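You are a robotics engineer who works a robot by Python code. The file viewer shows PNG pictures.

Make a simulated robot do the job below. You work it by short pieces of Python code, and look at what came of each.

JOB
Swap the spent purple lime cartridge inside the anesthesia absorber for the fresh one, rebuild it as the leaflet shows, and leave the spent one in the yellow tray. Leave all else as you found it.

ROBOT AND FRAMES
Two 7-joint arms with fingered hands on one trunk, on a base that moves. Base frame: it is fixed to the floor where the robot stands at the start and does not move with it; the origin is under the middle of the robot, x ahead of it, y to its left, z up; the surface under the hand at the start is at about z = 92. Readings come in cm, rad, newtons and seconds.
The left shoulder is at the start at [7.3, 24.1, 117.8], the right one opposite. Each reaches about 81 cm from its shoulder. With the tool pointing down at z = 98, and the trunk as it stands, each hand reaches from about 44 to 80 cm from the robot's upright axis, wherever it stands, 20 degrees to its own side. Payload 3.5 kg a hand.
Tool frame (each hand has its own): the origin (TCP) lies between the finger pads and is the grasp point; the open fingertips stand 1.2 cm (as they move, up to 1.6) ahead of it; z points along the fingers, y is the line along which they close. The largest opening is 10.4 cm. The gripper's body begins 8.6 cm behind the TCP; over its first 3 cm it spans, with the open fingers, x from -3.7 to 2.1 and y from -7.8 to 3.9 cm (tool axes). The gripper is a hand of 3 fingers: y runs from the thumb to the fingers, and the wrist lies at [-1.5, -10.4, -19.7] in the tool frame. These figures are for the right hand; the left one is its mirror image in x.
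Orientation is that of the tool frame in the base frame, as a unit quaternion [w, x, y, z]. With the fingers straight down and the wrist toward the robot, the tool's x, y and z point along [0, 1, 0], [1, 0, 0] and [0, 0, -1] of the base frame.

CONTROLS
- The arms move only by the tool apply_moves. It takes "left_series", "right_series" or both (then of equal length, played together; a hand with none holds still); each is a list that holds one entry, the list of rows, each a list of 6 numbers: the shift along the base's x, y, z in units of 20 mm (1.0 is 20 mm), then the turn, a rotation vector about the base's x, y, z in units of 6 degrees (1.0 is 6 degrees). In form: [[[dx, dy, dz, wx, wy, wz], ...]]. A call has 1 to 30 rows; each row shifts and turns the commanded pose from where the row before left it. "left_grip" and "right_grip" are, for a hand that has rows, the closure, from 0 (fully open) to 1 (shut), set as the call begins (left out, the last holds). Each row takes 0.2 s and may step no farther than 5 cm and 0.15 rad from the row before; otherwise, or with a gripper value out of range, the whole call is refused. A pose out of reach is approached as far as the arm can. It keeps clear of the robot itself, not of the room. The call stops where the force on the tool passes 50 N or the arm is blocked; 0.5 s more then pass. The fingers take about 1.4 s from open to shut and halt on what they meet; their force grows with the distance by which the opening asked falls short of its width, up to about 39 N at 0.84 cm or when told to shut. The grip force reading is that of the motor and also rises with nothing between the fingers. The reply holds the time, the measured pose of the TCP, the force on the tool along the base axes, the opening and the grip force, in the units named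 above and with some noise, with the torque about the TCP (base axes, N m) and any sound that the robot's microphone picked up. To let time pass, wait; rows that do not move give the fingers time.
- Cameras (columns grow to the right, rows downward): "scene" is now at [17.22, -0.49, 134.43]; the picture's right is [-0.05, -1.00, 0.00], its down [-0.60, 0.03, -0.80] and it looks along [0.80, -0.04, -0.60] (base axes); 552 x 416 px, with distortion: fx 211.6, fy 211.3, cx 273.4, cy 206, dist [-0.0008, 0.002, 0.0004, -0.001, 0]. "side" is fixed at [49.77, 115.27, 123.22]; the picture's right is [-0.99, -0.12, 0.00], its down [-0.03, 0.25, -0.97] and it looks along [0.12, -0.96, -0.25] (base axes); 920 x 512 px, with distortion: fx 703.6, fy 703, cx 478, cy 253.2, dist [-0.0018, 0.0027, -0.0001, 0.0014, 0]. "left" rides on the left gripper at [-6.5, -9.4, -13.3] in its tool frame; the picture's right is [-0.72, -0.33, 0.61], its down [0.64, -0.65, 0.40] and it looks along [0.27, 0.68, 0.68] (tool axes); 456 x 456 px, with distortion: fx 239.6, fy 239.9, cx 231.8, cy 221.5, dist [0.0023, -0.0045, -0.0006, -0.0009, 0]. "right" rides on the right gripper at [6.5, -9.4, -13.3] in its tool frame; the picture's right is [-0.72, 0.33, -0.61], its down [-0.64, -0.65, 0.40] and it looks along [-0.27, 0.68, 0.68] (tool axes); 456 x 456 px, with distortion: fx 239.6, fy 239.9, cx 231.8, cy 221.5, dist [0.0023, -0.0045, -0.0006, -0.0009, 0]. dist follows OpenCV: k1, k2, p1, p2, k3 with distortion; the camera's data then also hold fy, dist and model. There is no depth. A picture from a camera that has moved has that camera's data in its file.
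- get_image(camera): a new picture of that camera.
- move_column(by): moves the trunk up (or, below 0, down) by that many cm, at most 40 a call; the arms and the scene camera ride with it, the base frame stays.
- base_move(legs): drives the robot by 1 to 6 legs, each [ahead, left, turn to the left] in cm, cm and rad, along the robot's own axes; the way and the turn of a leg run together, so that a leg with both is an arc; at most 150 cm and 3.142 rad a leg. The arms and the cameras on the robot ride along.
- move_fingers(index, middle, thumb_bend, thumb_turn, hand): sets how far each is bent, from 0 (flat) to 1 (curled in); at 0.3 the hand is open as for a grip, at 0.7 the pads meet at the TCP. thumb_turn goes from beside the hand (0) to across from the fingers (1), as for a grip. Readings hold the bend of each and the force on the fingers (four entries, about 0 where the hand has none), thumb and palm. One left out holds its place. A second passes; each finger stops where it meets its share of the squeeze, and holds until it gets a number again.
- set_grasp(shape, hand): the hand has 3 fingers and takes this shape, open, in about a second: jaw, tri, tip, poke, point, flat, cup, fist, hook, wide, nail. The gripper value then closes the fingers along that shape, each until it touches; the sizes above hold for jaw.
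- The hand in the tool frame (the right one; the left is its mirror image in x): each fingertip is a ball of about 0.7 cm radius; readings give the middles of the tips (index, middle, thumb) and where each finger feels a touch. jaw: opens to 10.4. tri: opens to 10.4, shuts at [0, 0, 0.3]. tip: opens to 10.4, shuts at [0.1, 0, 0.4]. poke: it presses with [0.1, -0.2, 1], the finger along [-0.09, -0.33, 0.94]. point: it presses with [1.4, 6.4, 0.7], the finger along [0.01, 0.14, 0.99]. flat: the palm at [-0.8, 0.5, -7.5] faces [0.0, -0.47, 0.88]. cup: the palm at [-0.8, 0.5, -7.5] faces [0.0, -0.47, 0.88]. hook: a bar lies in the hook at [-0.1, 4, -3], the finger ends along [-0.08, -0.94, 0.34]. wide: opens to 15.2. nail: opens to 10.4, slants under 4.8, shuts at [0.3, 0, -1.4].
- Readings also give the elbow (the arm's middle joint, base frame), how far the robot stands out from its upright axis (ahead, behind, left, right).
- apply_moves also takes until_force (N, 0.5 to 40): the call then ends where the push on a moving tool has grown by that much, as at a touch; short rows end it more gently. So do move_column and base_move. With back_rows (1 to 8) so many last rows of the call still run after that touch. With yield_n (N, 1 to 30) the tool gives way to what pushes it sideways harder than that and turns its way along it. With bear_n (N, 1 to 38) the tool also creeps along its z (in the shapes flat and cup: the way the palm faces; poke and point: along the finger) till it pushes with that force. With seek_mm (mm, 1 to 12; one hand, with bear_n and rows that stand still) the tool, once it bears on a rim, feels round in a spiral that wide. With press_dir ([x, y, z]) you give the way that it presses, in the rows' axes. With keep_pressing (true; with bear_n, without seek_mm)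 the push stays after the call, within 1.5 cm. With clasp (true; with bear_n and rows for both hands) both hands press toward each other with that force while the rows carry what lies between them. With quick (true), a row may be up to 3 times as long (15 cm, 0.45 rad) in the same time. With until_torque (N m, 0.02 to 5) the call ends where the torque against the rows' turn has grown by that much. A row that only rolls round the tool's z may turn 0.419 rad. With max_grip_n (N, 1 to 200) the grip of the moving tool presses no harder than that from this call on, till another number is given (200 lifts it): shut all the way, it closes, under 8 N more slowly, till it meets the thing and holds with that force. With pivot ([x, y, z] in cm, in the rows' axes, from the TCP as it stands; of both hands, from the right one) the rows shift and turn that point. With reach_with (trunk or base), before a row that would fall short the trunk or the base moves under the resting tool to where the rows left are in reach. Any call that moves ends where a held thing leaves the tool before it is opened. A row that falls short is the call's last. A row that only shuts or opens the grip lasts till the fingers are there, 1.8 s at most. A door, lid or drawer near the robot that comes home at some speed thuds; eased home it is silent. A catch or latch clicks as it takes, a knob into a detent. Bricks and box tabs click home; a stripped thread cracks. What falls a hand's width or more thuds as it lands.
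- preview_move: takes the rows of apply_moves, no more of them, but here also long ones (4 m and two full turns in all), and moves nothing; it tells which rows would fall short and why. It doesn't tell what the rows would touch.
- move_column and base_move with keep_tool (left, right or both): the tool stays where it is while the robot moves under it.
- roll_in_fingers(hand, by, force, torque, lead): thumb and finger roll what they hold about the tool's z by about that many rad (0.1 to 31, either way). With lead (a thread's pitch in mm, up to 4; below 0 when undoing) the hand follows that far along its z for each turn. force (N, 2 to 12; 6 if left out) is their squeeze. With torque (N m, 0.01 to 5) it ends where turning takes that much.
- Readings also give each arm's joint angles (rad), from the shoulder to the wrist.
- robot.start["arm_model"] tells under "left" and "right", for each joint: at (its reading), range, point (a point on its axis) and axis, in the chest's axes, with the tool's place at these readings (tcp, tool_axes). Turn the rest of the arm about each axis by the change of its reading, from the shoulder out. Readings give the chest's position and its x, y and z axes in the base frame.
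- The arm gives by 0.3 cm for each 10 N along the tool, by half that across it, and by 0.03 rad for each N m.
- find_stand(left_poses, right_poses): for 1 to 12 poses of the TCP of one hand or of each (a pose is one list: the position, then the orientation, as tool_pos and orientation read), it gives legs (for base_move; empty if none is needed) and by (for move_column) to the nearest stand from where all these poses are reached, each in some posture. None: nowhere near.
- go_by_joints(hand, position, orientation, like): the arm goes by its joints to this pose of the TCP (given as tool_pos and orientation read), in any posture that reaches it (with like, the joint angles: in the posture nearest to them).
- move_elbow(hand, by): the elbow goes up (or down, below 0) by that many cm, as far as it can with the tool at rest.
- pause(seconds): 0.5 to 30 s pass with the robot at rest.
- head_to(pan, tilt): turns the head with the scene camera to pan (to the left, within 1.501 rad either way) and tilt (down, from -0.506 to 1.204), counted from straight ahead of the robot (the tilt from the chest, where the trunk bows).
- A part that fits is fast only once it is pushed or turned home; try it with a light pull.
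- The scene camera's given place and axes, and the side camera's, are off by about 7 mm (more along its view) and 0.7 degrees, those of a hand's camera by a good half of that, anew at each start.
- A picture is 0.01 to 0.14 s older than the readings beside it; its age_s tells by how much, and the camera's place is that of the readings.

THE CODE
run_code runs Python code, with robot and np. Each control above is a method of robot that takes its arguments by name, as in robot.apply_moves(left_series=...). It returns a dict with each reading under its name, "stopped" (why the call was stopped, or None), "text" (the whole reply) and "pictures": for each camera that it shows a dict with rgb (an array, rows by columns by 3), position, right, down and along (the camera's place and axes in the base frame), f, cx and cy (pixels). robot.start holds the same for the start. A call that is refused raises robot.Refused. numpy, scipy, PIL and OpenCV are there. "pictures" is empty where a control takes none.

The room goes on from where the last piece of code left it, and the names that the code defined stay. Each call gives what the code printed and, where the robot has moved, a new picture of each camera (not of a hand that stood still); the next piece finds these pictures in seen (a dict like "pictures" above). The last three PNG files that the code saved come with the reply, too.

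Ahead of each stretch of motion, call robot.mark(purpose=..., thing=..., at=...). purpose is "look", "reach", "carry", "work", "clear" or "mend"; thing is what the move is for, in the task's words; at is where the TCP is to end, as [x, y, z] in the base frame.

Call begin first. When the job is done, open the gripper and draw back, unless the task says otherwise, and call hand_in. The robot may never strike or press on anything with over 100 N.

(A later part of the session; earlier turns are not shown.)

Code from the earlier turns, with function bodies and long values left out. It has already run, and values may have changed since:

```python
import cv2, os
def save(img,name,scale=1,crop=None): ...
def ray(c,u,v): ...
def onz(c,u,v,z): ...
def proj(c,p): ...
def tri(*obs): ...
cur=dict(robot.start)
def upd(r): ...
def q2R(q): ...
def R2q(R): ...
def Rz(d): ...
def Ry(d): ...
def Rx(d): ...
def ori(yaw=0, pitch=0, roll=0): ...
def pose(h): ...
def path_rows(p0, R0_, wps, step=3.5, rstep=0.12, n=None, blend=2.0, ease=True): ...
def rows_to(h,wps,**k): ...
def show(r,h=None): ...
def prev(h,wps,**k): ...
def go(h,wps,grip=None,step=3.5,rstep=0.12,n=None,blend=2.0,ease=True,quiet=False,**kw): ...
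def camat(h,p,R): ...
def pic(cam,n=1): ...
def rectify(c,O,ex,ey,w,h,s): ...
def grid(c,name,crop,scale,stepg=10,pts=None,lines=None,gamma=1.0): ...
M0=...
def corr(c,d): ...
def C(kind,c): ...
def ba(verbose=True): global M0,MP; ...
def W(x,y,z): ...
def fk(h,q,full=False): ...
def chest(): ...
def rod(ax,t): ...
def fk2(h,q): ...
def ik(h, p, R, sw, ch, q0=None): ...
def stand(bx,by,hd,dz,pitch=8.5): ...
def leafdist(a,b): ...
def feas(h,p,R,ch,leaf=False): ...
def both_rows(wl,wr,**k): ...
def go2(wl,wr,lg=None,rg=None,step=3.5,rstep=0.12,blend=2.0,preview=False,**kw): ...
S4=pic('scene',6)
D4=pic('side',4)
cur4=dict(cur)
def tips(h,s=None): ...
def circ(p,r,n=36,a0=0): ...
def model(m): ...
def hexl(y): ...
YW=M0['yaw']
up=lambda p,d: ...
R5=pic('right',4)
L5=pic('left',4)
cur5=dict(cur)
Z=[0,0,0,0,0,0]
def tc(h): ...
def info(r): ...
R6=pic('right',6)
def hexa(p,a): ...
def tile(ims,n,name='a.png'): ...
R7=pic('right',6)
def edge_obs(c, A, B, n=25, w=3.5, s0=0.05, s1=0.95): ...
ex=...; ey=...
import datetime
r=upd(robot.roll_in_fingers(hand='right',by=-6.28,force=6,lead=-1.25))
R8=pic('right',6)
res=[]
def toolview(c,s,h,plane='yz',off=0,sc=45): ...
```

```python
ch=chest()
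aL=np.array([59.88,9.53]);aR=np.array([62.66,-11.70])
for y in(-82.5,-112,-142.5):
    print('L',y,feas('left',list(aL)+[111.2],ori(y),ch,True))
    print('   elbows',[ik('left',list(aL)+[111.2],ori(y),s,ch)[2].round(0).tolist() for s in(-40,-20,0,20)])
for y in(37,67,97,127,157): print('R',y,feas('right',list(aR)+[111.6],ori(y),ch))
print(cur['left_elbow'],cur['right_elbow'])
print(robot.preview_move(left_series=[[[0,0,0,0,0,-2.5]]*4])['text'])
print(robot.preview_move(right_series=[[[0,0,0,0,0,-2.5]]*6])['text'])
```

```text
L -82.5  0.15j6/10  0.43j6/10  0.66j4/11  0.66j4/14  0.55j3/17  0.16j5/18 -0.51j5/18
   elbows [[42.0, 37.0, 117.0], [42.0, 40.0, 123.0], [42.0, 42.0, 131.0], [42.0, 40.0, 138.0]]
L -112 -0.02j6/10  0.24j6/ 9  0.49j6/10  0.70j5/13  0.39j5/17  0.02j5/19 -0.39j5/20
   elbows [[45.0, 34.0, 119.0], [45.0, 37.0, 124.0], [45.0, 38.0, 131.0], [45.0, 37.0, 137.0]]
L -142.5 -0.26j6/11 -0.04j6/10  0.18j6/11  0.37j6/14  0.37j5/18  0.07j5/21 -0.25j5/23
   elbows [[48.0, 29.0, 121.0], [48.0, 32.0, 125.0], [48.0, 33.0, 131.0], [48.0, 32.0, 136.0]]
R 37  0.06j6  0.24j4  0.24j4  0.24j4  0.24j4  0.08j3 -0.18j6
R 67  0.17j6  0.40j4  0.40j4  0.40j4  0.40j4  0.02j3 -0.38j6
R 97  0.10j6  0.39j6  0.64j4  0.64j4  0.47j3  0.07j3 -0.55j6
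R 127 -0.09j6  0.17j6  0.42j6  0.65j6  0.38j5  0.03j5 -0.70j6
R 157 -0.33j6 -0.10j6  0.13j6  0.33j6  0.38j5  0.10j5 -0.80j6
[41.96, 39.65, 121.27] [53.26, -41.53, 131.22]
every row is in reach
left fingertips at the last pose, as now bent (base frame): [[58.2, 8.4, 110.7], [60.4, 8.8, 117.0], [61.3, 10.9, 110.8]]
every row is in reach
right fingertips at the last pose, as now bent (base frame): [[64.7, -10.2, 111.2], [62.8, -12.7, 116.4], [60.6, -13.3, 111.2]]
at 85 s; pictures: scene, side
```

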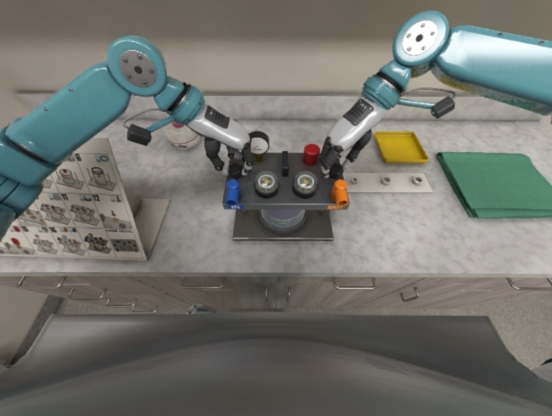

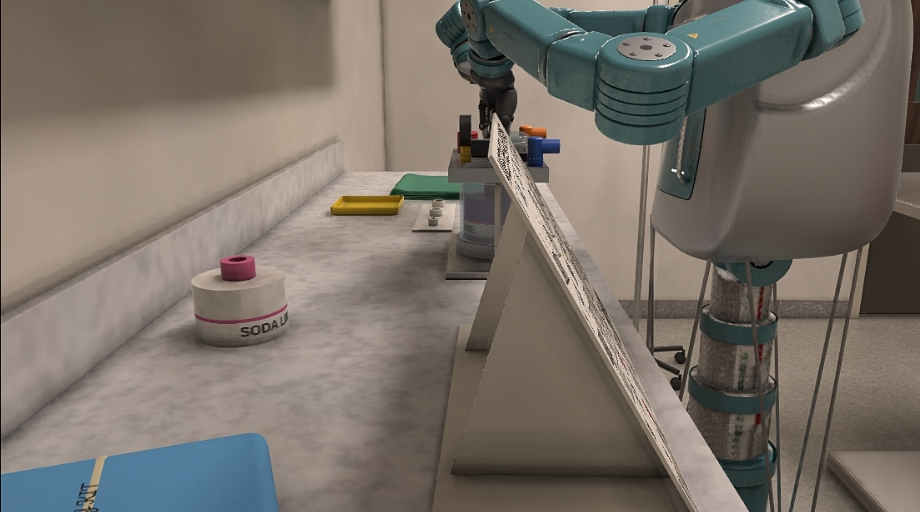

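```python
def yawof(h):
    y=q2R(cur[h+'_orientation']).as_matrix()[:,1];return np.degrees(np.arctan2(y[1],y[0]))
def rolls(d,n):
    w=np.ones(n);w[0]=w[-1]=0.6;w/=w.sum();return [[0,0,0,0,0,float(d*x/6)] for x in w]
def shift(v): return [float(v[0]/2),float(v[1]/2),float(v[2]/2),0,0,0]
def act(series,grip=None,**kw):
    a={h+'_series':[s] for h,s in series.items()}
    if grip is not None:
        for h in series: a[h+'_grip']=grip[h] if isinstance(grip,dict) else grip
    return upd(robot.apply_moves(**a,**kw))
def brief(hs,tag=''):
    for h in hs: print(tag,h[0],np.array(cur[h+'_tool_pos']),'yaw %.0f'%yawof(h),'F',np.array(cur[h+'_force']),'Mz',cur[h+'_moment'][2],'gap',cur[h+'_finger_gap'],'gf',cur[h+'_grip_force'],'tips',np.array(cur[h+'_fingertips'])[[0,2]].ravel(),'t',cur['clock'],cur['stopped'] or '')
OPEN=0.595
H2=['left','right']
robot.mark(purpose='work',thing='both nuts',at=cur['right_tool_pos'])
act({'left':[Z],'right':[Z]},OPEN);brief(H2,'open')
r=upd(robot.move_elbow(hand='left',by=9));brief(['left'],'elbow');print(cur['left_elbow'])
dl=np.r_[aL,111.15]-pose('left')[0];dr=np.r_[aR,111.5]-pose('right')[0]
act({'left':[shift(dl)]+rolls(-142.5-yawof('left'),6),'right':[shift(dr)]+rolls(42-yawof('right'),6)});brief(H2,'back')
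if not cur['stopped'] and max(np.abs(cur['left_force']).max(),np.abs(cur['right_force']).max())<3:
    act({'left':[Z],'right':[Z]},1.0,max_grip_n=11);brief(H2,'shut')
    act({'left':rolls(60,8)+[Z],'right':rolls(115,8)+[shift([0,0,0.33])]});brief(H2,'turn')
print(cur['left_elbow'],cur['right_elbow'])
```

```text
open l [ 59.69   9.58 111.03] yaw -82 F [-0.1  0.   0. ] Mz -0.03 gap 4.1 gf 0.0 tips [-0.1   2.79  0.39  0.04 -2.89  0.33] t 86.0 
open r [ 62.8  -11.75 111.57] yaw 127 F [ 0.1 -0.2  0. ] Mz 0.03 gap 4.06 gf 0.0 tips [-0.03  2.86  0.39 -0.03 -2.91  0.26] t 86.0 
elbow l [ 59.69   9.58 111.05] yaw -82 F [-0.6 -0.3  0.3] Mz -0.04 gap 4.17 gf 0.0 tips [-0.1   2.79  0.39  0.04 -2.89  0.33] t 87.4 
[42.16, 41.83, 130.16]
back l [ 59.83   9.4  111.22] yaw -143 F [ 0.7  0.5 -0.2] Mz -0.04 gap 4.17 gf 0.0 tips [-0.1   2.79  0.39  0.04 -2.89  0.33] t 89.2 
back r [ 62.57 -11.66 111.43] yaw 42 F [-0.5 -0.1  0.2] Mz 0.02 gap 4.06 gf 0.1 tips [-0.03  2.86  0.39 -0.03 -2.91  0.26] t 89.2 
shut l [ 59.86   9.38 111.21] yaw -142 F [-0.8 -0.9  0.1] Mz -0.02 gap 2.45 gf 8.3 tips [-0.1   1.87  0.4   0.04 -2.27  0.29] t 90.7 
shut r [ 62.55 -11.62 111.45] yaw 42 F [0.5 2.  0.1] Mz 0.0 gap 2.36 gf 10.8 tips [ 0.01  2.01  0.35  0.08 -2.11  0.31] t 90.7 
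turn l [ 59.89   9.44 111.08] yaw -83 F [ 2.7  1.1 -1. ] Mz 0.02 gap 2.46 gf 10.7 tips [ 0.03  1.84  0.44  0.1  -2.24  0.35] t 93.0 
turn r [ 62.53 -11.93 111.58] yaw 157 F [-2.4 -3.6 -3.9] Mz -0.04 gap 2.41 gf 11.0 tips [-0.03  1.78  0.38  0.09 -2.22  0.3 ] t 93.0 
[42.65, 41.86, 130.21] [55.25, -36.67, 131.39]
at 93 s; pictures: scene, right, left, side
```

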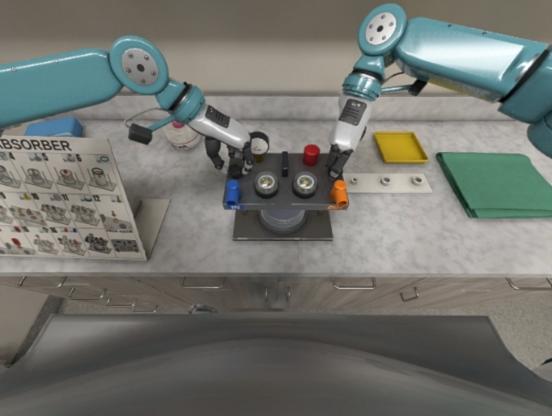

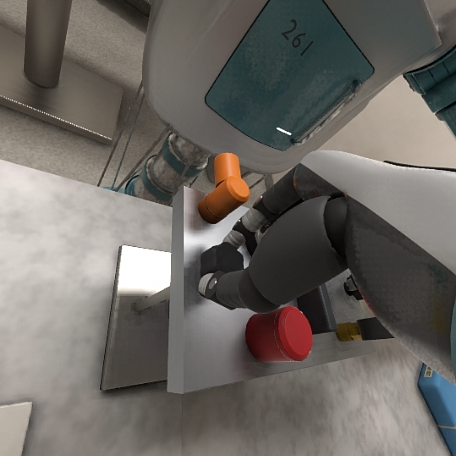

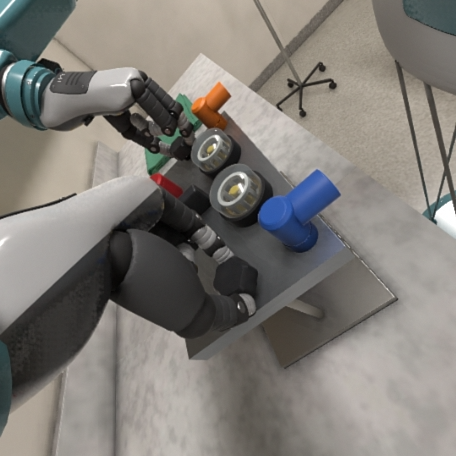

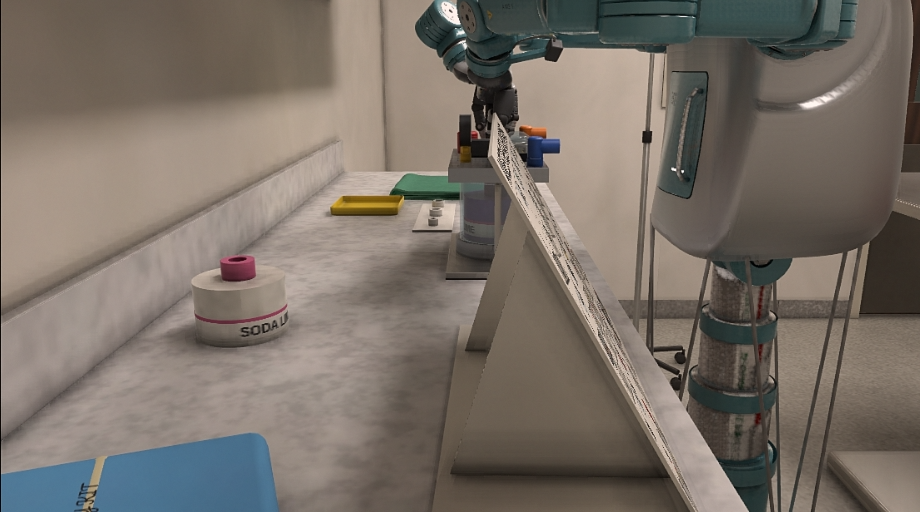

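```python
turn={'left':60,'right':700}
side=np.array([0,0,0.]);pend=np.array([0,0,0.33])
for i in range(6):
    act({'left':[Z],'right':[Z]},OPEN)
    act({'left':[shift([0,0,0.03])]+rolls(-60,7),'right':[shift(-pend+[0,0,0.06])]+rolls(-120,7)})
    if cur['stopped'] or max(np.abs(cur['left_force']).max(),np.abs(cur['right_force']).max())>3: brief(H2,'back!');break
    act({'left':[Z],'right':[Z]},1.0,max_grip_n=11);brief(H2,'shut')
    pend=np.array([-0.06,-0.1,0.35])
    act({'left':rolls(60,8)+[Z],'right':rolls(120,8)+[shift(pend)]});turn['left']+=60;turn['right']+=120;brief(H2,'turn');print(turn)
    if cur['stopped'] or cur['right_force'][2]>-2.0: break
```

```text
shut l [ 59.74   9.36 111.25] yaw -142 F [-0.2 -0.4 -0.1] Mz 0.03 gap 2.62 gf 10.9 tips [ 0.02  1.73  0.46  0.02 -2.31  0.32] t 99.3 
shut r [ 62.4  -11.74 111.51] yaw 37 F [-0.2  0.5  0.8] Mz 0.02 gap 2.8 gf 11.2 tips [ 0.1   2.15  0.44  0.02 -1.89  0.3 ] t 99.3 
turn l [ 60.04   9.37 111.32] yaw -82 F [ 2.2  2.6 -0.2] Mz -0.06 gap 2.52 gf 11.0 tips [ 0.02  1.73  0.46  0.17 -2.44  0.36] t 101.5 
turn r [ 62.56 -11.99 111.76] yaw 157 F [ 0.5 -4.4 -4. ] Mz -0.02 gap 2.52 gf 11.5 tips [ 0.09  1.72  0.31  0.28 -1.81  0.32] t 101.5 
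{'left': 120, 'right': 820}
shut l [ 59.78   9.39 111.14] yaw -142 F [ 1.3  0.1 -0.4] Mz 0.04 gap 2.48 gf 11.5 tips [ 0.    1.85  0.4  -0.04 -2.27  0.28] t 107.4 
shut r [ 62.46 -11.68 111.58] yaw 37 F [-0.1  0.7  0.1] Mz 0.0 gap 2.85 gf 6.3 tips [ 0.01  2.04  0.42 -0.03 -2.03  0.34] t 107.4 
turn l [ 60.     9.32 111.19] yaw -82 F [4.2 1.  0.9] Mz -0.06 gap 2.35 gf 10.9 tips [ 0.    1.85  0.4   0.11 -2.31  0.26] t 109.7 
turn r [ 62.59 -11.87 111.85] yaw 157 F [ 2.1 -1.  -4.4] Mz -0.03 gap 2.72 gf 11.1 tips [ 0.05  1.88  0.27  0.16 -2.05  0.32] t 109.7 
{'left': 180, 'right': 940}
shut l [ 59.86   9.38 111.19] yaw -143 F [ 0.4 -0.4 -0.4] Mz 0.01 gap 2.28 gf 10.6 tips [ 0.03  1.78  0.41  0.04 -2.18  0.29] t 115.5 
shut r [ 62.56 -11.66 111.6 ] yaw 38 F [ 0.8  1.6 -1.1] Mz 0.0 gap 2.46 gf 10.9 tips [-0.07  1.97  0.41 -0.04 -2.06  0.34] t 115.5 
turn l [ 59.99   9.42 111.31] yaw -83 F [3.3 1.9 0.9] Mz -0.03 gap 2.34 gf 10.9 tips [ 0.03  1.78  0.41  0.11 -2.31  0.33] t 117.8 
turn r [ 62.55 -11.94 111.89] yaw 157 F [-0.7 -0.9 -5.1] Mz -0.03 gap 2.36 gf 11.2 tips [ 0.    1.78  0.38 -0.04 -2.2   0.36] t 117.8 
{'left': 240, 'right': 1060}
shut l [ 59.76   9.33 111.38] yaw -143 F [-0.2 -0.1  0.6] Mz 0.02 gap 2.57 gf 10.5 tips [ 0.01  1.73  0.4   0.04 -2.19  0.35] t 123.6 
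shut r [ 62.61 -11.63 111.69] yaw 37 F [-1.1  1.7  0.5] Mz -0.01 gap 2.58 gf 10.6 tips [-0.02  1.95  0.44 -0.04 -2.13  0.28] t 123.6 
turn l [ 59.91   9.53 111.22] yaw -83 F [1.9 0.4 0.2] Mz -0.01 gap 2.5 gf 10.5 tips [ 0.01  1.73  0.4   0.08 -2.31  0.26] t 125.9 
turn r [ 62.55 -11.82 111.81] yaw 157 F [ 1.1 -1.  -5.8] Mz -0.03 gap 2.49 gf 10.9 tips [ 0.01  1.83  0.41  0.13 -2.22  0.36] t 125.9 
{'left': 300, 'right': 1180}
shut l [ 59.9    9.36 111.36] yaw -143 F [-2.3 -0.3 -0.3] Mz -0.02 gap 2.54 gf 10.6 tips [ 0.01  1.78  0.36  0.01 -2.24  0.22] t 132.3 
shut r [ 62.66 -11.63 111.74] yaw 37 F [ 1.1  0.2 -0.2] Mz 0.0 gap 2.74 gf 11.4 tips [ 0.17  2.    0.37  0.03 -2.02  0.26] t 132.3 
turn l [ 59.84   9.41 111.3 ] yaw -83 F [2.  1.4 0.8] Mz 0.01 gap 2.41 gf 11.4 tips [ 0.01  1.78  0.36  0.07 -2.24  0.26] t 134.7 
turn r [ 62.53 -11.81 111.85] yaw 157 F [ 1.7 -0.9 -3.1] Mz -0.07 gap 2.49 gf 10.8 tips [ 0.    1.94  0.38  0.13 -2.17  0.23] t 134.7 
{'left': 360, 'right': 1300}
shut l [ 60.     9.5  111.46] yaw -143 F [0.3 0.8 0. ] Mz -0.01 gap 2.53 gf 11.0 tips [ 0.01  1.85  0.45  0.03 -2.19  0.27] t 141.9 
shut r [ 62.67 -11.59 111.8 ] yaw 38 F [0.7 1.1 0.1] Mz -0.01 gap 2.55 gf 10.6 tips [ 0.07  1.99  0.37 -0.02 -2.12  0.33] t 141.9 
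turn l [ 59.91   9.41 111.33] yaw -83 F [3.6 1.2 0.4] Mz -0.05 gap 2.52 gf 11.3 tips [ 0.02  1.76  0.4   0.01 -2.26  0.27] t 144.2 
turn r [ 62.58 -11.91 111.96] yaw 157 F [ 1.7 -1.1 -5.8] Mz -0.06 gap 2.52 gf 10.6 tips [-0.04  1.86  0.45  0.1  -2.06  0.34] t 144.2 
{'left': 420, 'right': 1420}
at 144 s; pictures: scene, right, side
```

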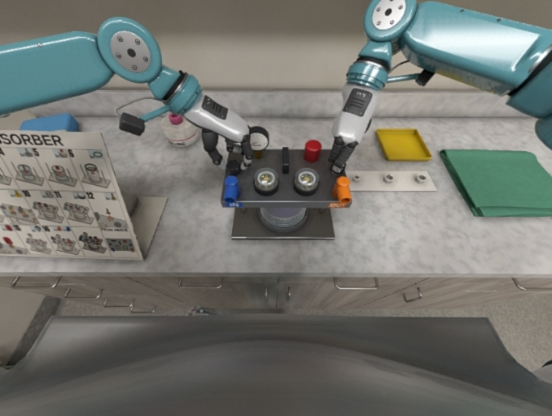

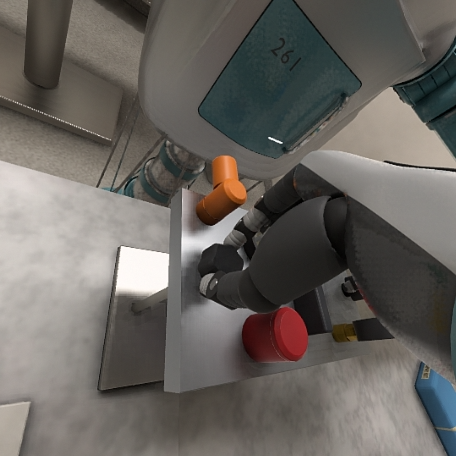

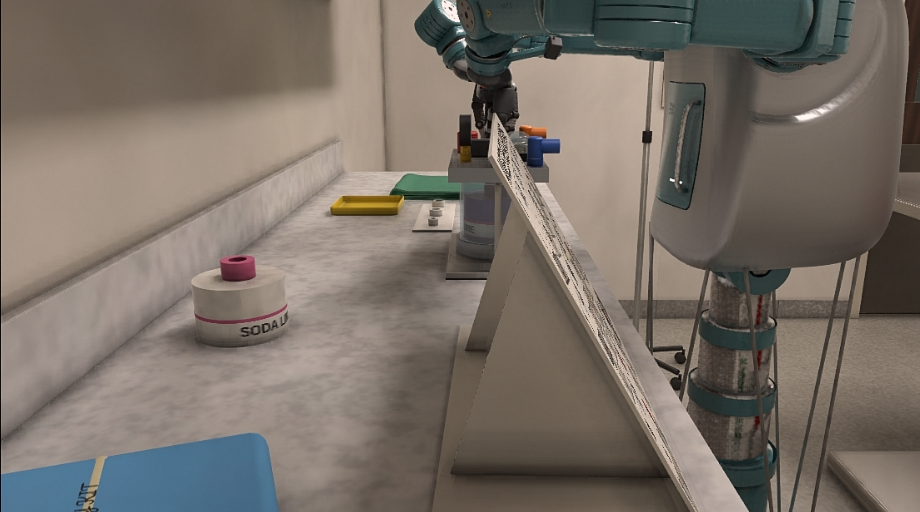

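```python
R9=pic('right',6);L9=pic('left',6);S9=pic('scene',6)
def hexz(xy,dz,a=0): 
    p=np.r_[xy,M0['hz']+dz];return [circ(up(p,2.3),1.55,6,YW+a),circ(up(p,0.8),1.6,6,YW+a)]
hb=[np.array([MP[k] for k in('hBL','hBR','hFR','hFL','hBL')])]
ims=[grid(C('right',R9),'t.png',(160,215,260,315),6,0,lines=hexz(aR,d)+hb,gamma=0.45) for d in(0,0.6)]
ims+=[grid(C('left',L9),'t.png',(155,120,215,180),10,0,lines=hexz(aR,d)+hb,gamma=0.45) for d in(0,0.6)]
tile(ims,2)
print(cur['chest position'])
```

```text
[22.15, -3.68, 129.18]
at 144 s; pictures: a.png
```

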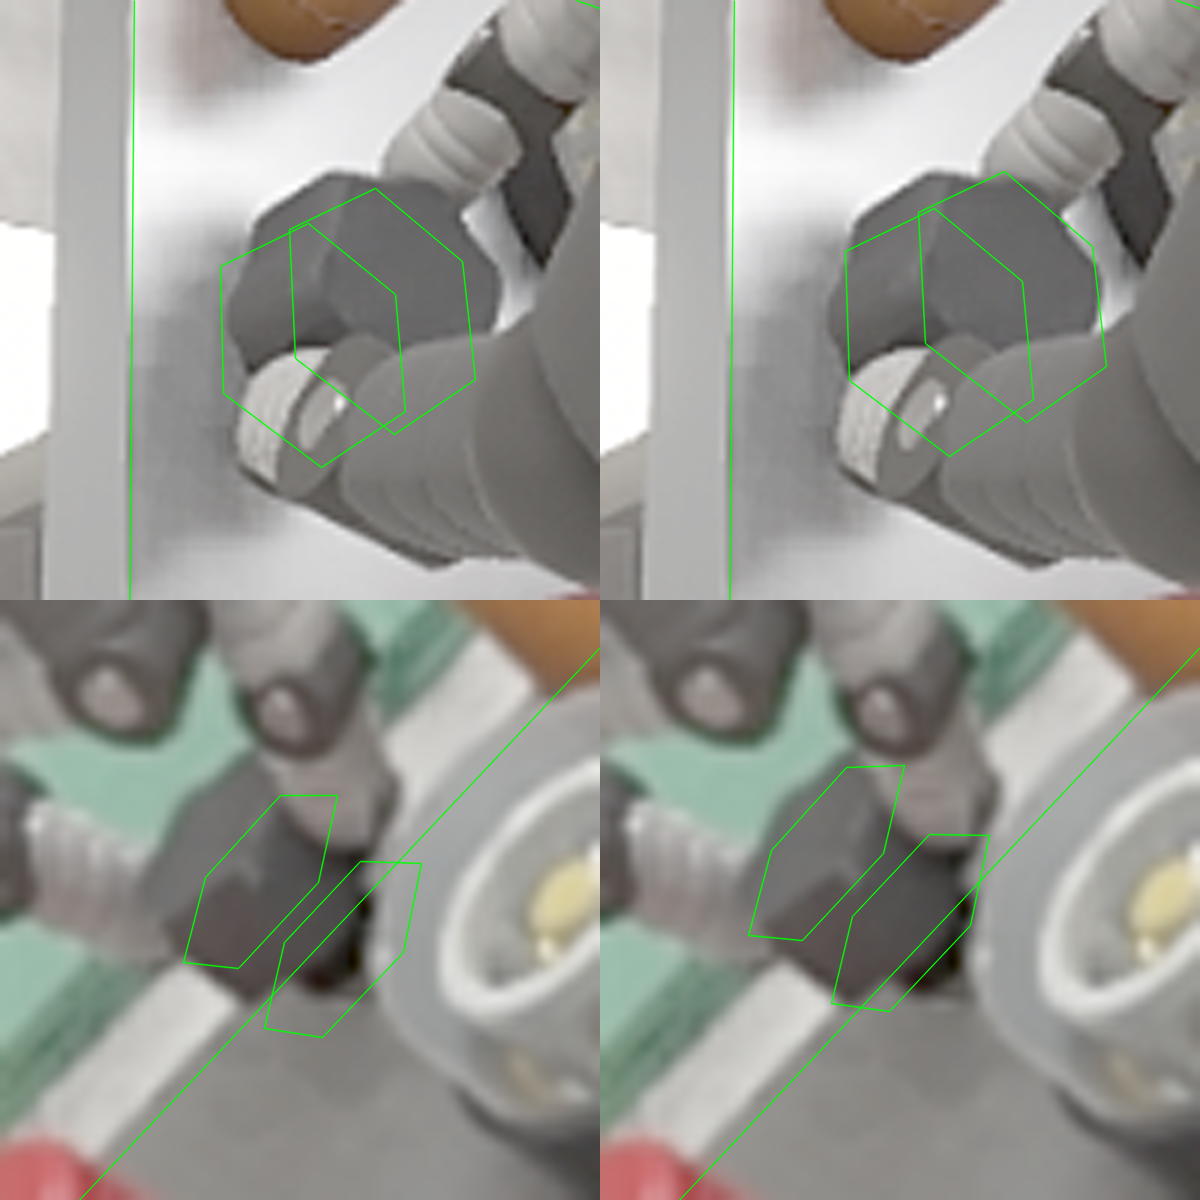

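```python
SHUT=0.82
for i in range(7):
    act({'left':[Z],'right':[Z]},OPEN);t1=cur['clock']
    act({'left':[shift([0,0,0.025])]+rolls(-60,7),'right':[shift(-pend+[0,0,0.05])]+rolls(-120,7)});t2=cur['clock']
    if cur['stopped'] or max(np.abs(cur['left_force']).max(),np.abs(cur['right_force']).max())>3: brief(H2,'back!');break
    act({'left':[Z],'right':[Z]},SHUT,max_grip_n=11);print(t1,t2,cur['clock'],cur['left_grip_force'],cur['right_grip_force'])
    pend=np.array([-0.03,-0.1,0.35])
    act({'left':rolls(60,8)+[shift([0,0,0])],'right':rolls(120,8)+[shift(pend)]});turn['left']+=60;turn['right']+=120;brief(H2,'turn');print(turn)
    if cur['stopped'] or cur['right_force'][2]>-2.0: break
```

```text
146.9 149.0 151.0 11.2 11.0
turn l [ 59.93   9.39 111.39] yaw -83 F [3.8 2.2 0.9] Mz -0.02 gap 2.58 gf 10.7 tips [ 0.    1.78  0.49  0.12 -2.2   0.27] t 153.3 
turn r [ 62.48 -11.82 112.13] yaw 158 F [ 1.7 -1.2  0.3] Mz 0.0 gap 2.45 gf 10.7 tips [ 0.01  1.84  0.34  0.14 -2.14  0.26] t 153.3 
{'left': 480, 'right': 1540}
at 153 s; pictures: scene, side
```

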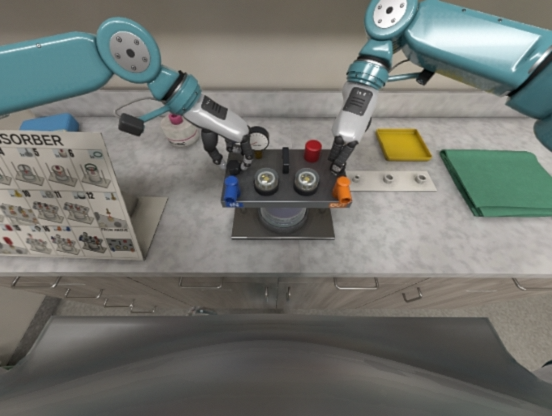

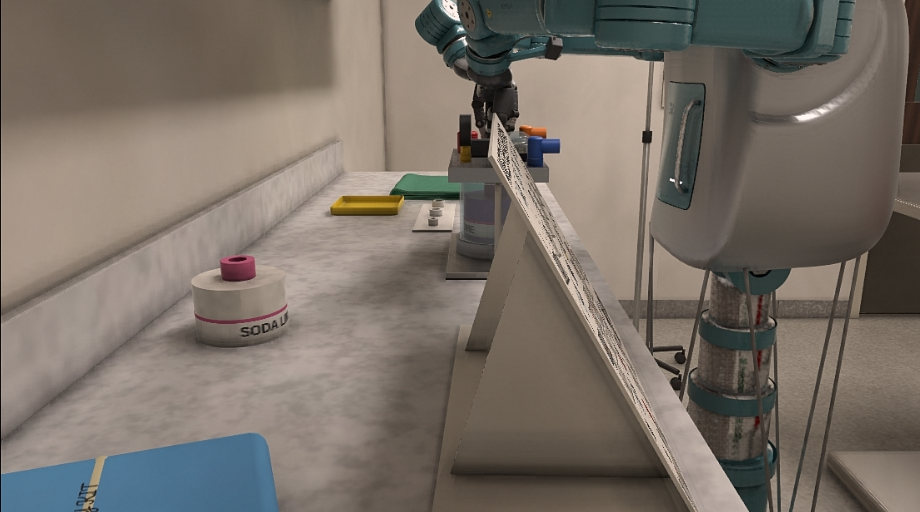

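```python
relR=dict(cur)
robot.mark(purpose='carry',thing='right nut',at=up(cur['right_tool_pos'],4).tolist())
r=act({'right':[shift([0,0,0.5])]*2+[shift([0,0,1.0])]*3},until_force=6);brief(['right']);info(r)
R10=pic('right',5);L10=pic('left',5);S10=pic('scene',5);D10=pic('side',3)
tile([grid(C('right',R10),'t.png',(130,215,260,345),5,0,gamma=0.45),grid(C('left',L10),'t.png',(135,95,200,160+0),10,0,gamma=0.45),grid(C('left',L10),'t.png',(150,115,215,180),10,0,gamma=0.45),grid(C('side',D10),'t.png',(455,90,520,155),10,0,gamma=0.6)],2)
def toA(p):
    q=Rz(-YW).apply(np.array(p)-[M0['cx'],M0['cy'],0]);return q
for n,uv in dict(towFL=(470,217),towBL=(437,152),edge1=(300,272),edge2=(450,273),standBR=(169,198),standFR=(146,261)).items(): print(n,toA(onz(C('scene',S4),*uv,92.4)))
for n in('sFL','sFR','sBL','tFL','tBR','fresh','lTR'): print(n,toA(MP[n]))
```

```text
r [ 62.48 -11.87 116.  ] yaw 157 F [ 0.1 -0.5 -0.6] Mz 0.04 gap 2.6 gf 10.8 tips [-0.02  1.99  0.39  0.1  -2.02  0.28] t 155.3 
left_touch: [[-0.09, 1.33, 0.47], -, [-0.03, -1.7, 0.33]]
right_touch: [[-0.08, 1.64, 0.39], -, [-0.01, -1.52, 0.38]]
right joints allow a turn about the tool's z of: [4.887, -1.571]
towFL [ -0.8  -53.51  92.4 ]
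towBL [ 25.63 -55.15  92.4 ]
edge1 [-16.53  -4.09  92.4 ]
edge2 [-16.62 -40.69  92.4 ]
standBR [ 5.35 33.78 92.4 ]
standFR [-13.93  34.29  92.4 ]
sFL [  7.96 -19.02  92.63]
sFR [  7.79 -46.52  92.71]
sBL [ 15.81 -19.07  92.61]
tFL [ 20.21 -34.92  94.08]
tBR [ 35.19 -49.74  94.01]
fresh [ 31.89  35.26 101.3 ]
lTR [  1.12  33.81 118.37]
at 155 s; pictures: scene, right, side, a.png
```

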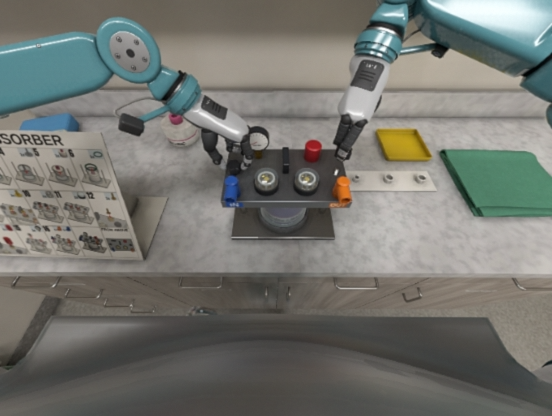

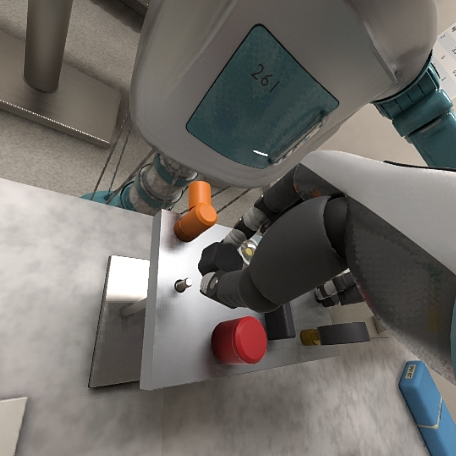

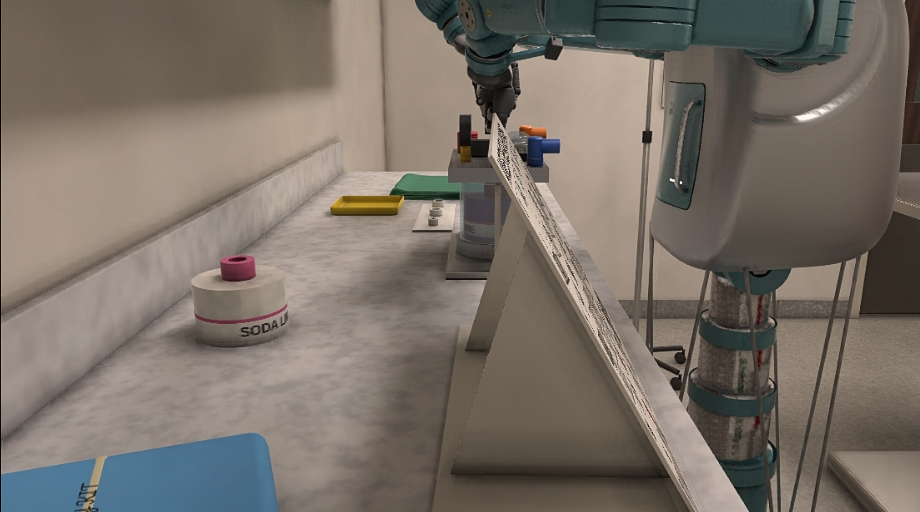

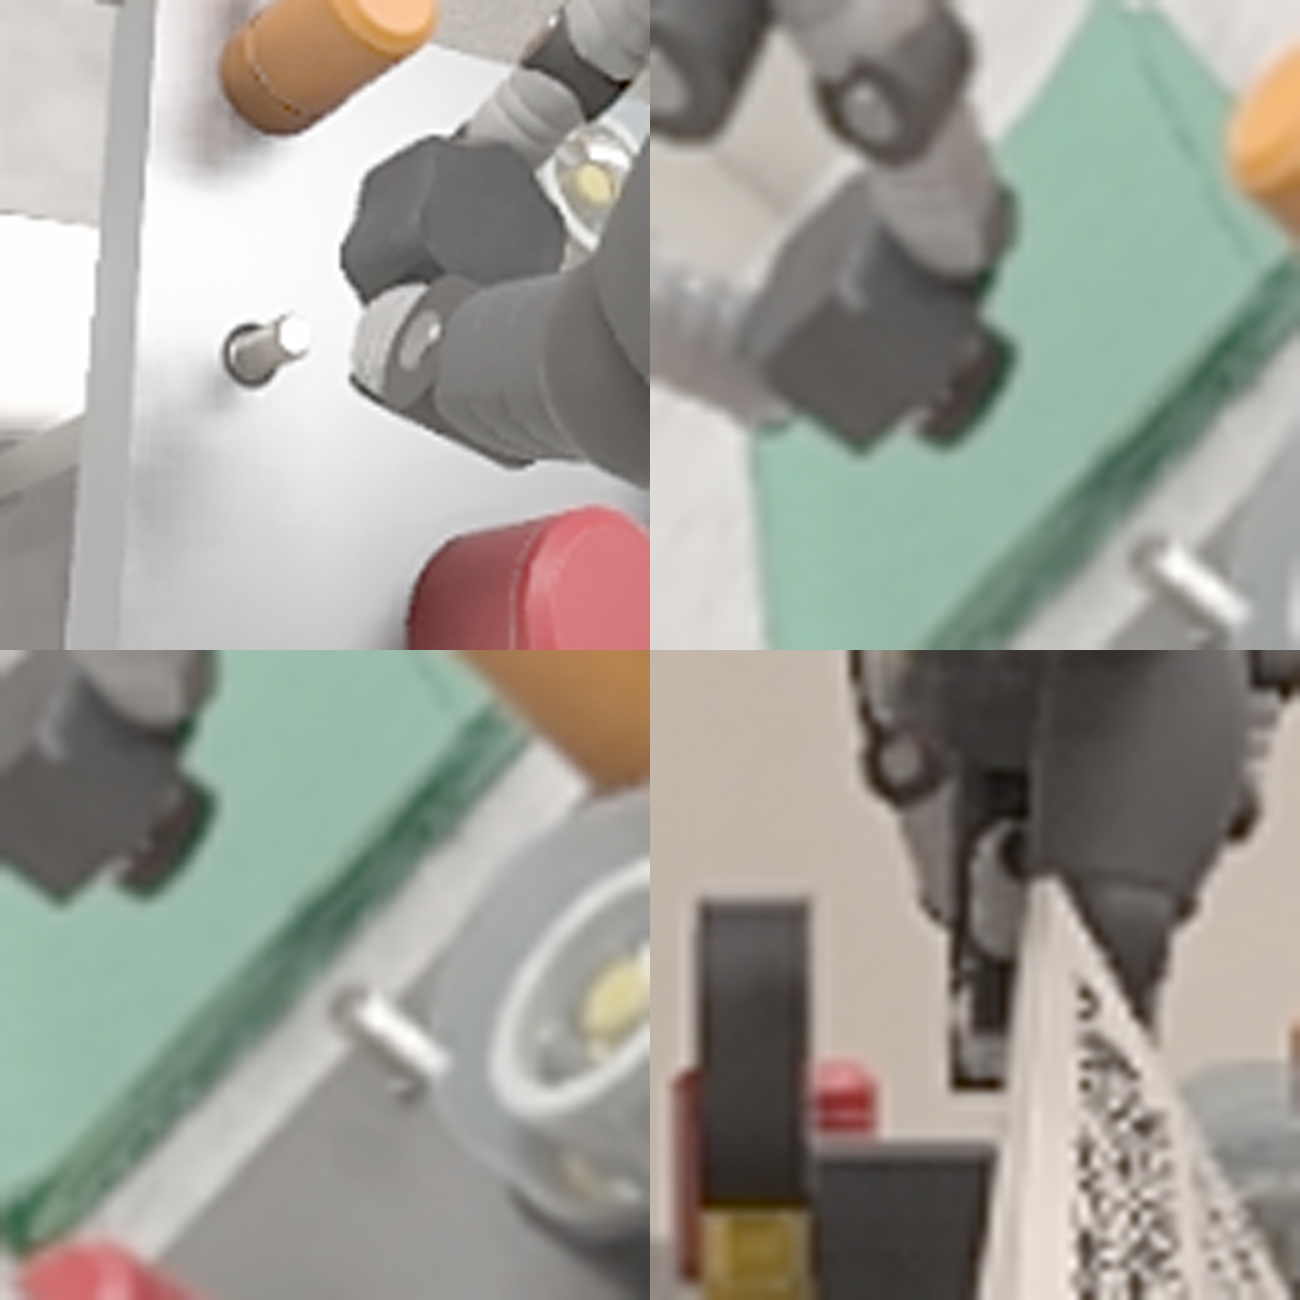

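```python
nutP=W(-11,-19.5,94.45);oN=ori(115)
wp=[(W(-5,-19,116),ori(140)),(W(-11,-19.5,107),oN),(up(nutP,1.0),oN)]
prev('right',wp,step=3)
robot.mark(purpose='carry',thing='right nut',at=nutP.tolist())
r=go('right',wp,step=3,blend=4)
r=act({'right':[shift([0,0,-0.2])]*10},until_force=2.0);brief(['right']);info(r)
```

```text
every row is in reach
right fingertips at the last pose, as now bent (base frame): [[52.1, -20.0, 95.3], [53.8, -21.6, 101.6], [53.7, -23.7, 95.4]]
right pos [53.06, -21.76, 95.75] z [-0.  0. -1.] y [-0.43  0.9   0.  ] F [0.5, -0.5, -0.4] M [0.0, 0.03, -0.04] gap 2.63 gf 11.1 ff [10.0, 0.0, 0.0, 0.0, 9.9, 0.0] q [ 1.34  1.19 -1.72  2.05  1.91 -0.95 -1.26] elbow [43.3, -52.42, 125.09]
t 158.6 stopped None []
 r [ 53.05 -21.83  94.27] yaw 115 F [-1.   0.4  0.7] Mz 0.03 gap 2.73 gf 10.5 tips [-0.04  1.99  0.39  0.06 -2.12  0.28] t 161.0 stopped in row 9 (right hand): the force on the tool changed by as much as was asked; the commanded pose now lies on the row's line, as far along as the tool got
left_touch: [[0.06, 1.39, 0.44], -, [-0.2, -1.72, 0.35]]
right_touch: [[0.01, 1.47, 0.43], -, [0.02, -1.58, 0.26]]
right joints allow a turn about the tool's z of: [1.396, -3.316]
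stopped in row 9 (right hand): the force on the tool changed by as much as was asked; the commanded pose now lies on the row's line, as far along as the tool got
at 161 s; pictures: scene, right, side
```

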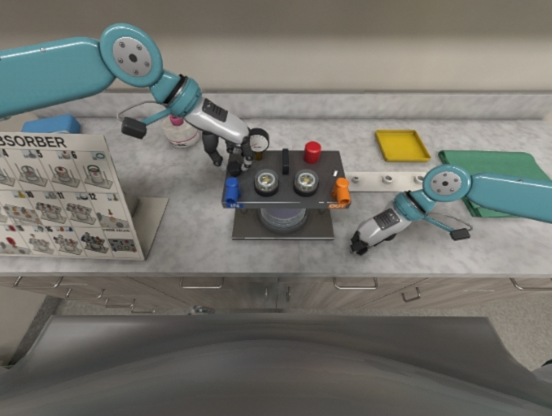

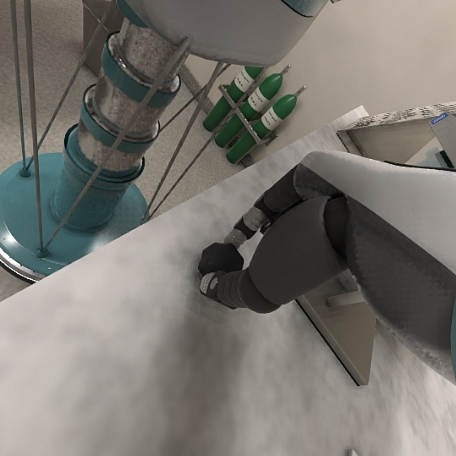

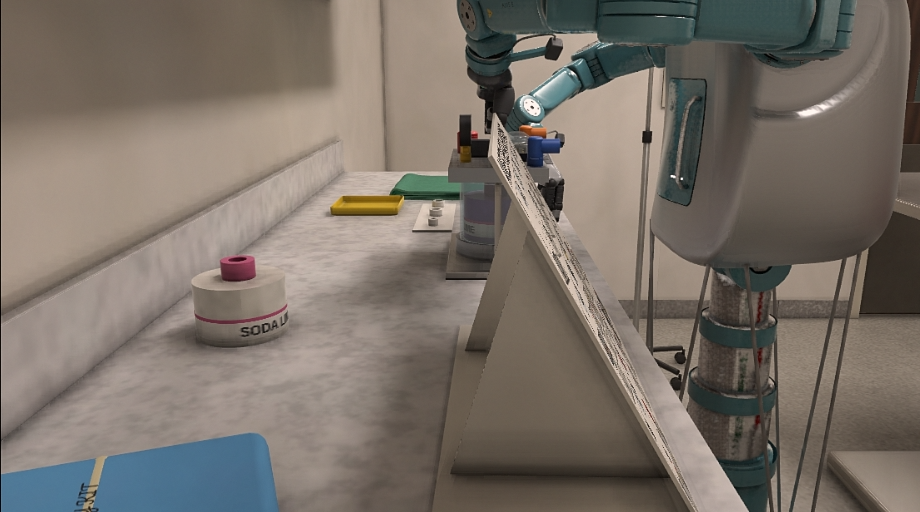

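```python
putR=dict(cur)
robot.mark(purpose='clear',thing='right nut',at=W(-3,-20,118).tolist())
act({'right':[Z]},0.52)
r=go('right',[(up(nutP,14),None),(W(-3,-20,118),ori(YW+90))],step=3.5,blend=5)
robot.mark(purpose='work',thing='left nut',at=cur['left_tool_pos'])
def strokeL(test):
    global pendL
    t0=cur['clock']
    act({'left':[Z,shift(-pendL+[0,0,0.033])]+rolls(-146-yawof('left'),5)},OPEN);t1=cur['clock']
    if cur['stopped'] or np.abs(cur['left_force']).max()>3: brief(['left'],'back!');return False
    pendL=np.array([0.08,0.04,0.35]) if test else np.zeros(3)
    act({'left':[Z]+rolls(80,6)+([shift(pendL)] if test else [])},SHUT,max_grip_n=11);turn['left']+=80
    brief(['left'],'%d (%.1f %.1f)'%(turn['left'],t1-t0,cur['clock']-t1))
    return not cur['stopped']
pendL=np.zeros(3)
for i in range(2):
    if not strokeL(False): break
```

```text
right pos [60.85, -21.2, 117.74] z [-0.   -0.01 -1.  ] y [-0.13  0.99 -0.01] F [-0.3, -0.4, 0.9] M [-0.01, 0.0, -0.03] gap 4.95 gf 0.1 ff [0.0, 0.0, 0.0, 0.1, 0.1, 0.0] q [ 1.74  1.15 -1.43  1.93  2.14 -1.31 -0.78] elbow [45.29, -51.28, 131.45]
t 165.4 stopped None []
560 (2.8 2.3) l [ 59.97   9.53 111.49] yaw -66 F [0.7 2.5 0.1] Mz -0.05 gap 2.56 gf 10.8 tips [ 0.05  1.82  0.44  0.07 -2.17  0.31] t 170.5 
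640 (2.7 2.3) l [ 60.1    9.55 111.49] yaw -66 F [3.4 3.4 1.3] Mz -0.04 gap 2.95 gf 11.0 tips [-0.11  1.89  0.39  0.17 -2.18  0.17] t 175.5
at 176 s; pictures: scene, right, left, side
```

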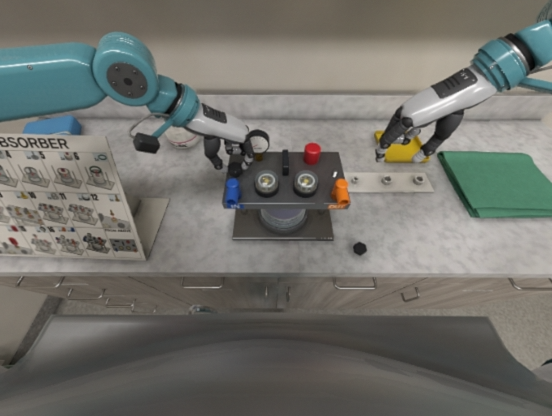

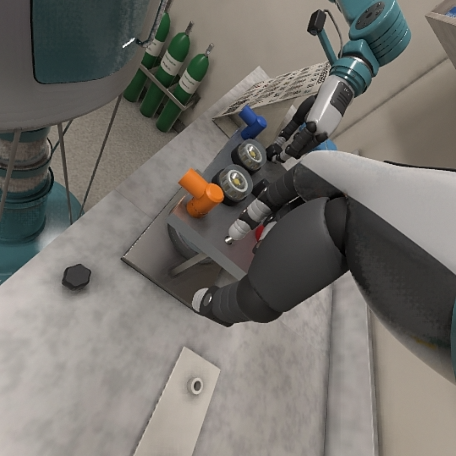

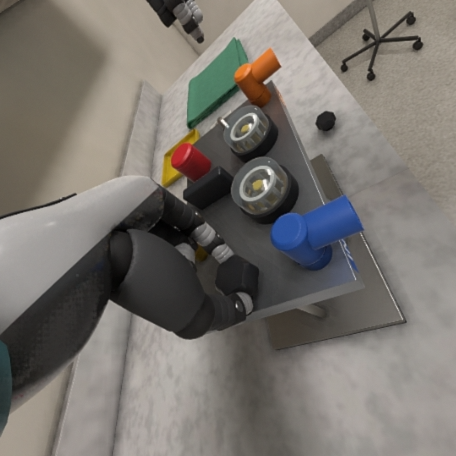

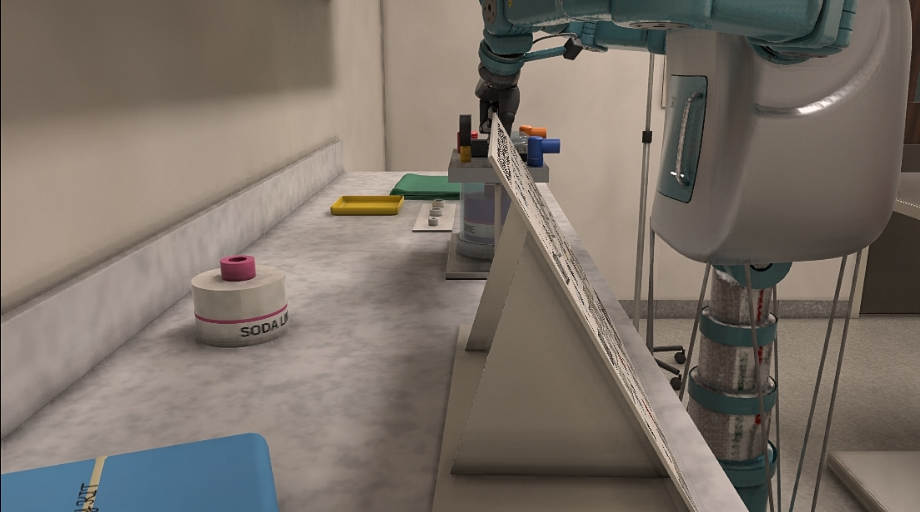

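```python
def topview(kind,c,xy,z,w=6,s=70,g=0.45):
    O=np.r_[xy,z]-ex*w/2-ey*w/2
    a=rectify(C(kind,c),O,ex,ey,w,w,s);a=(255*(a/255.)**g).astype(np.uint8).copy()
    m=int(w*s/2);cv2.drawMarker(a,(m,m),(0,255,0));cv2.circle(a,(m,m),int(1.6*s),(0,255,0),1);return a
L11=pic('left',4);R11=pic('right',4)
tile([topview('left',L5,aL,M0['hz']+2.3),topview('left',L9,aL,M0['hz']+2.3+0.18),topview('left',L11,aL,M0['hz']+2.3+0.27),topview('right',R11,nutP[:2],92.3+2.3)],2)
```

```text
at 176 s; pictures: a.png
```

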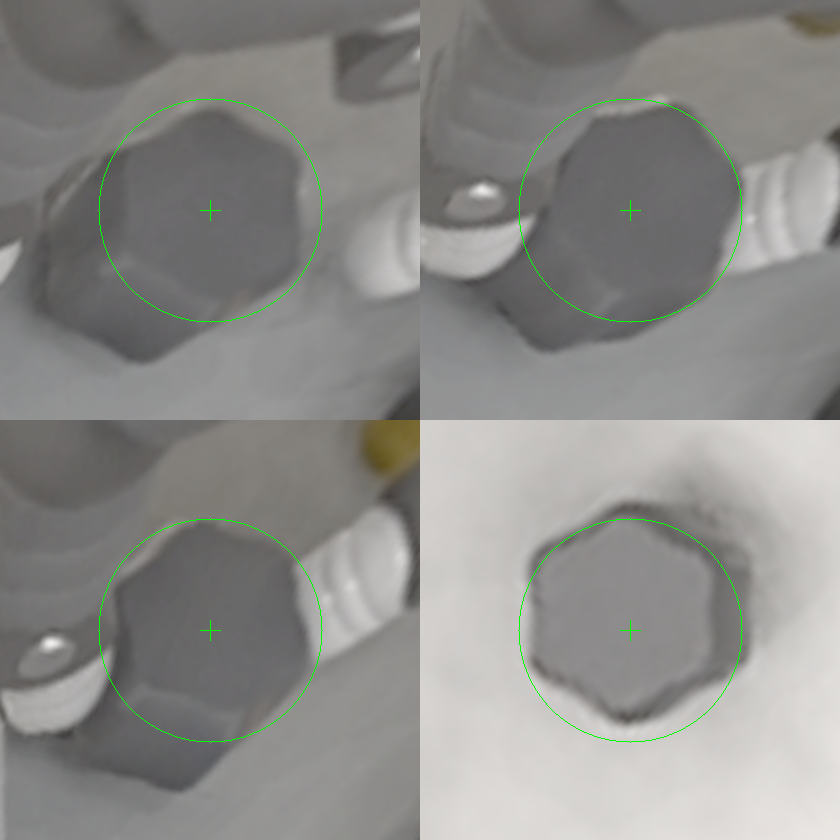

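```python
while turn['left']<1900:
    test=turn['left']+80>=1360
    if not strokeL(test): break
    if test and cur['left_force'][2]>-1.8: break
```

```text
720 (3.2 2.5) l [ 59.96   9.52 111.68] yaw -66 F [ 2.7  3.7 -0.2] Mz -0.06 gap 2.77 gf 10.9 tips [-0.03  1.93  0.26  0.11 -2.17  0.33] t 181.2 
800 (2.7 2.5) l [ 60.     9.59 111.68] yaw -66 F [3.  3.  0.2] Mz 0.0 gap 2.74 gf 11.4 tips [ 0.04  1.86  0.39  0.15 -2.06  0.35] t 186.4 
880 (3.8 2.4) l [ 60.02   9.55 111.56] yaw -66 F [ 0.   2.  -0.7] Mz -0.04 gap 2.75 gf 11.4 tips [-0.04  1.91  0.36  0.13 -2.06  0.34] t 192.6 
960 (2.7 2.3) l [ 60.13   9.49 111.74] yaw -66 F [ 1.9  1.7 -0.3] Mz -0.03 gap 2.65 gf 11.0 tips [-0.1   1.9   0.35  0.1  -2.15  0.37] t 197.6 
1040 (2.7 2.2) l [ 59.94   9.55 111.69] yaw -66 F [2.1 4.1 0.8] Mz -0.03 gap 2.57 gf 11.1 tips [ 0.09  1.91  0.41  0.2  -2.18  0.34] t 202.5 
1120 (3.1 2.5) l [ 59.88   9.57 111.75] yaw -66 F [1.9 4.  0.1] Mz -0.01 gap 2.76 gf 10.7 tips [ 0.07  1.91  0.38  0.22 -2.2   0.25] t 208.1 
1200 (2.7 2.3) l [ 59.99   9.49 111.72] yaw -66 F [0.4 2.8 0.3] Mz -0.03 gap 2.84 gf 11.8 tips [-0.01  1.92  0.29  0.23 -2.13  0.28] t 213.1 
1280 (2.7 2.4) l [ 60.     9.44 111.77] yaw -67 F [0.8 1.  0.8] Mz -0.04 gap 2.38 gf 10.8 tips [ 0.09  1.81  0.34 -0.04 -2.14  0.34] t 218.2 
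1360 (3.0 2.7) l [ 60.12   9.52 111.86] yaw -66 F [ 4.1  0.8 -1.5] Mz -0.04 gap 2.48 gf 11.1 tips [ 0.    1.97  0.34  0.1  -2.28  0.33] t 223.9
at 224 s; pictures: scene, left, side
```

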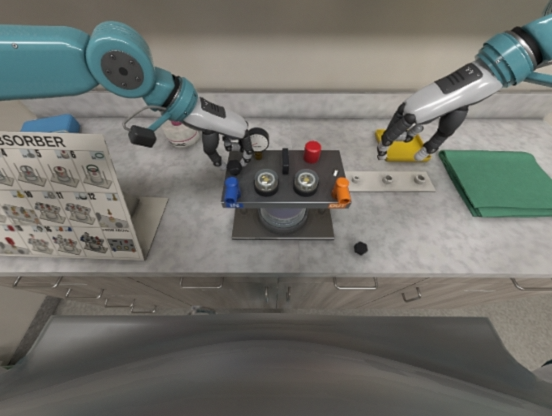

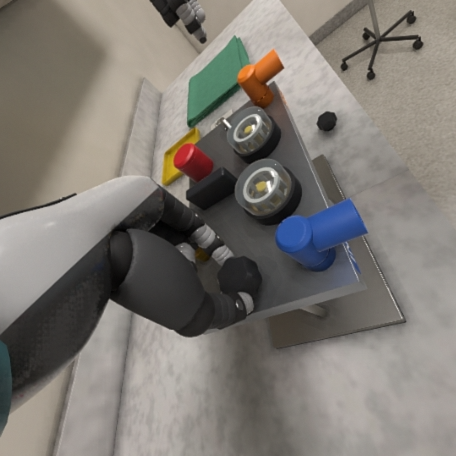

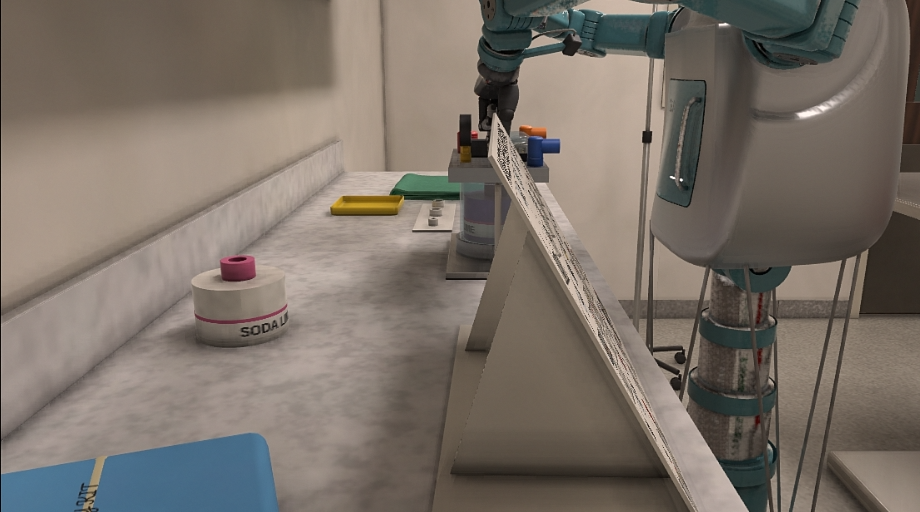

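```python
z0=cur['left_tool_pos'][2]
r=act({'left':[shift([0,0,0.15])]*4},until_force=3.5);brief(['left']);info(r)
```

```text
l [ 60.16   9.57 111.82] yaw -66 F [4.7 1.9 0.1] Mz -0.03 gap 2.49 gf 10.8 tips [ 0.    1.97  0.34 -0.01 -2.11  0.29] t 225.1 stopped in row 3 (left hand): the force on the tool changed by as much as was asked; the commanded pose now lies on the row's line, as far along as the tool got
left_touch: [[-0.1, 1.49, 0.34], -, [-0.18, -1.73, 0.32]]
left joints allow a turn about the tool's z of: [2.967, -3.491]
stopped in row 3 (left hand): the force on the tool changed by as much as was asked; the commanded pose now lies on the row's line, as far along as the tool got
at 225 s; pictures: scene, side
```

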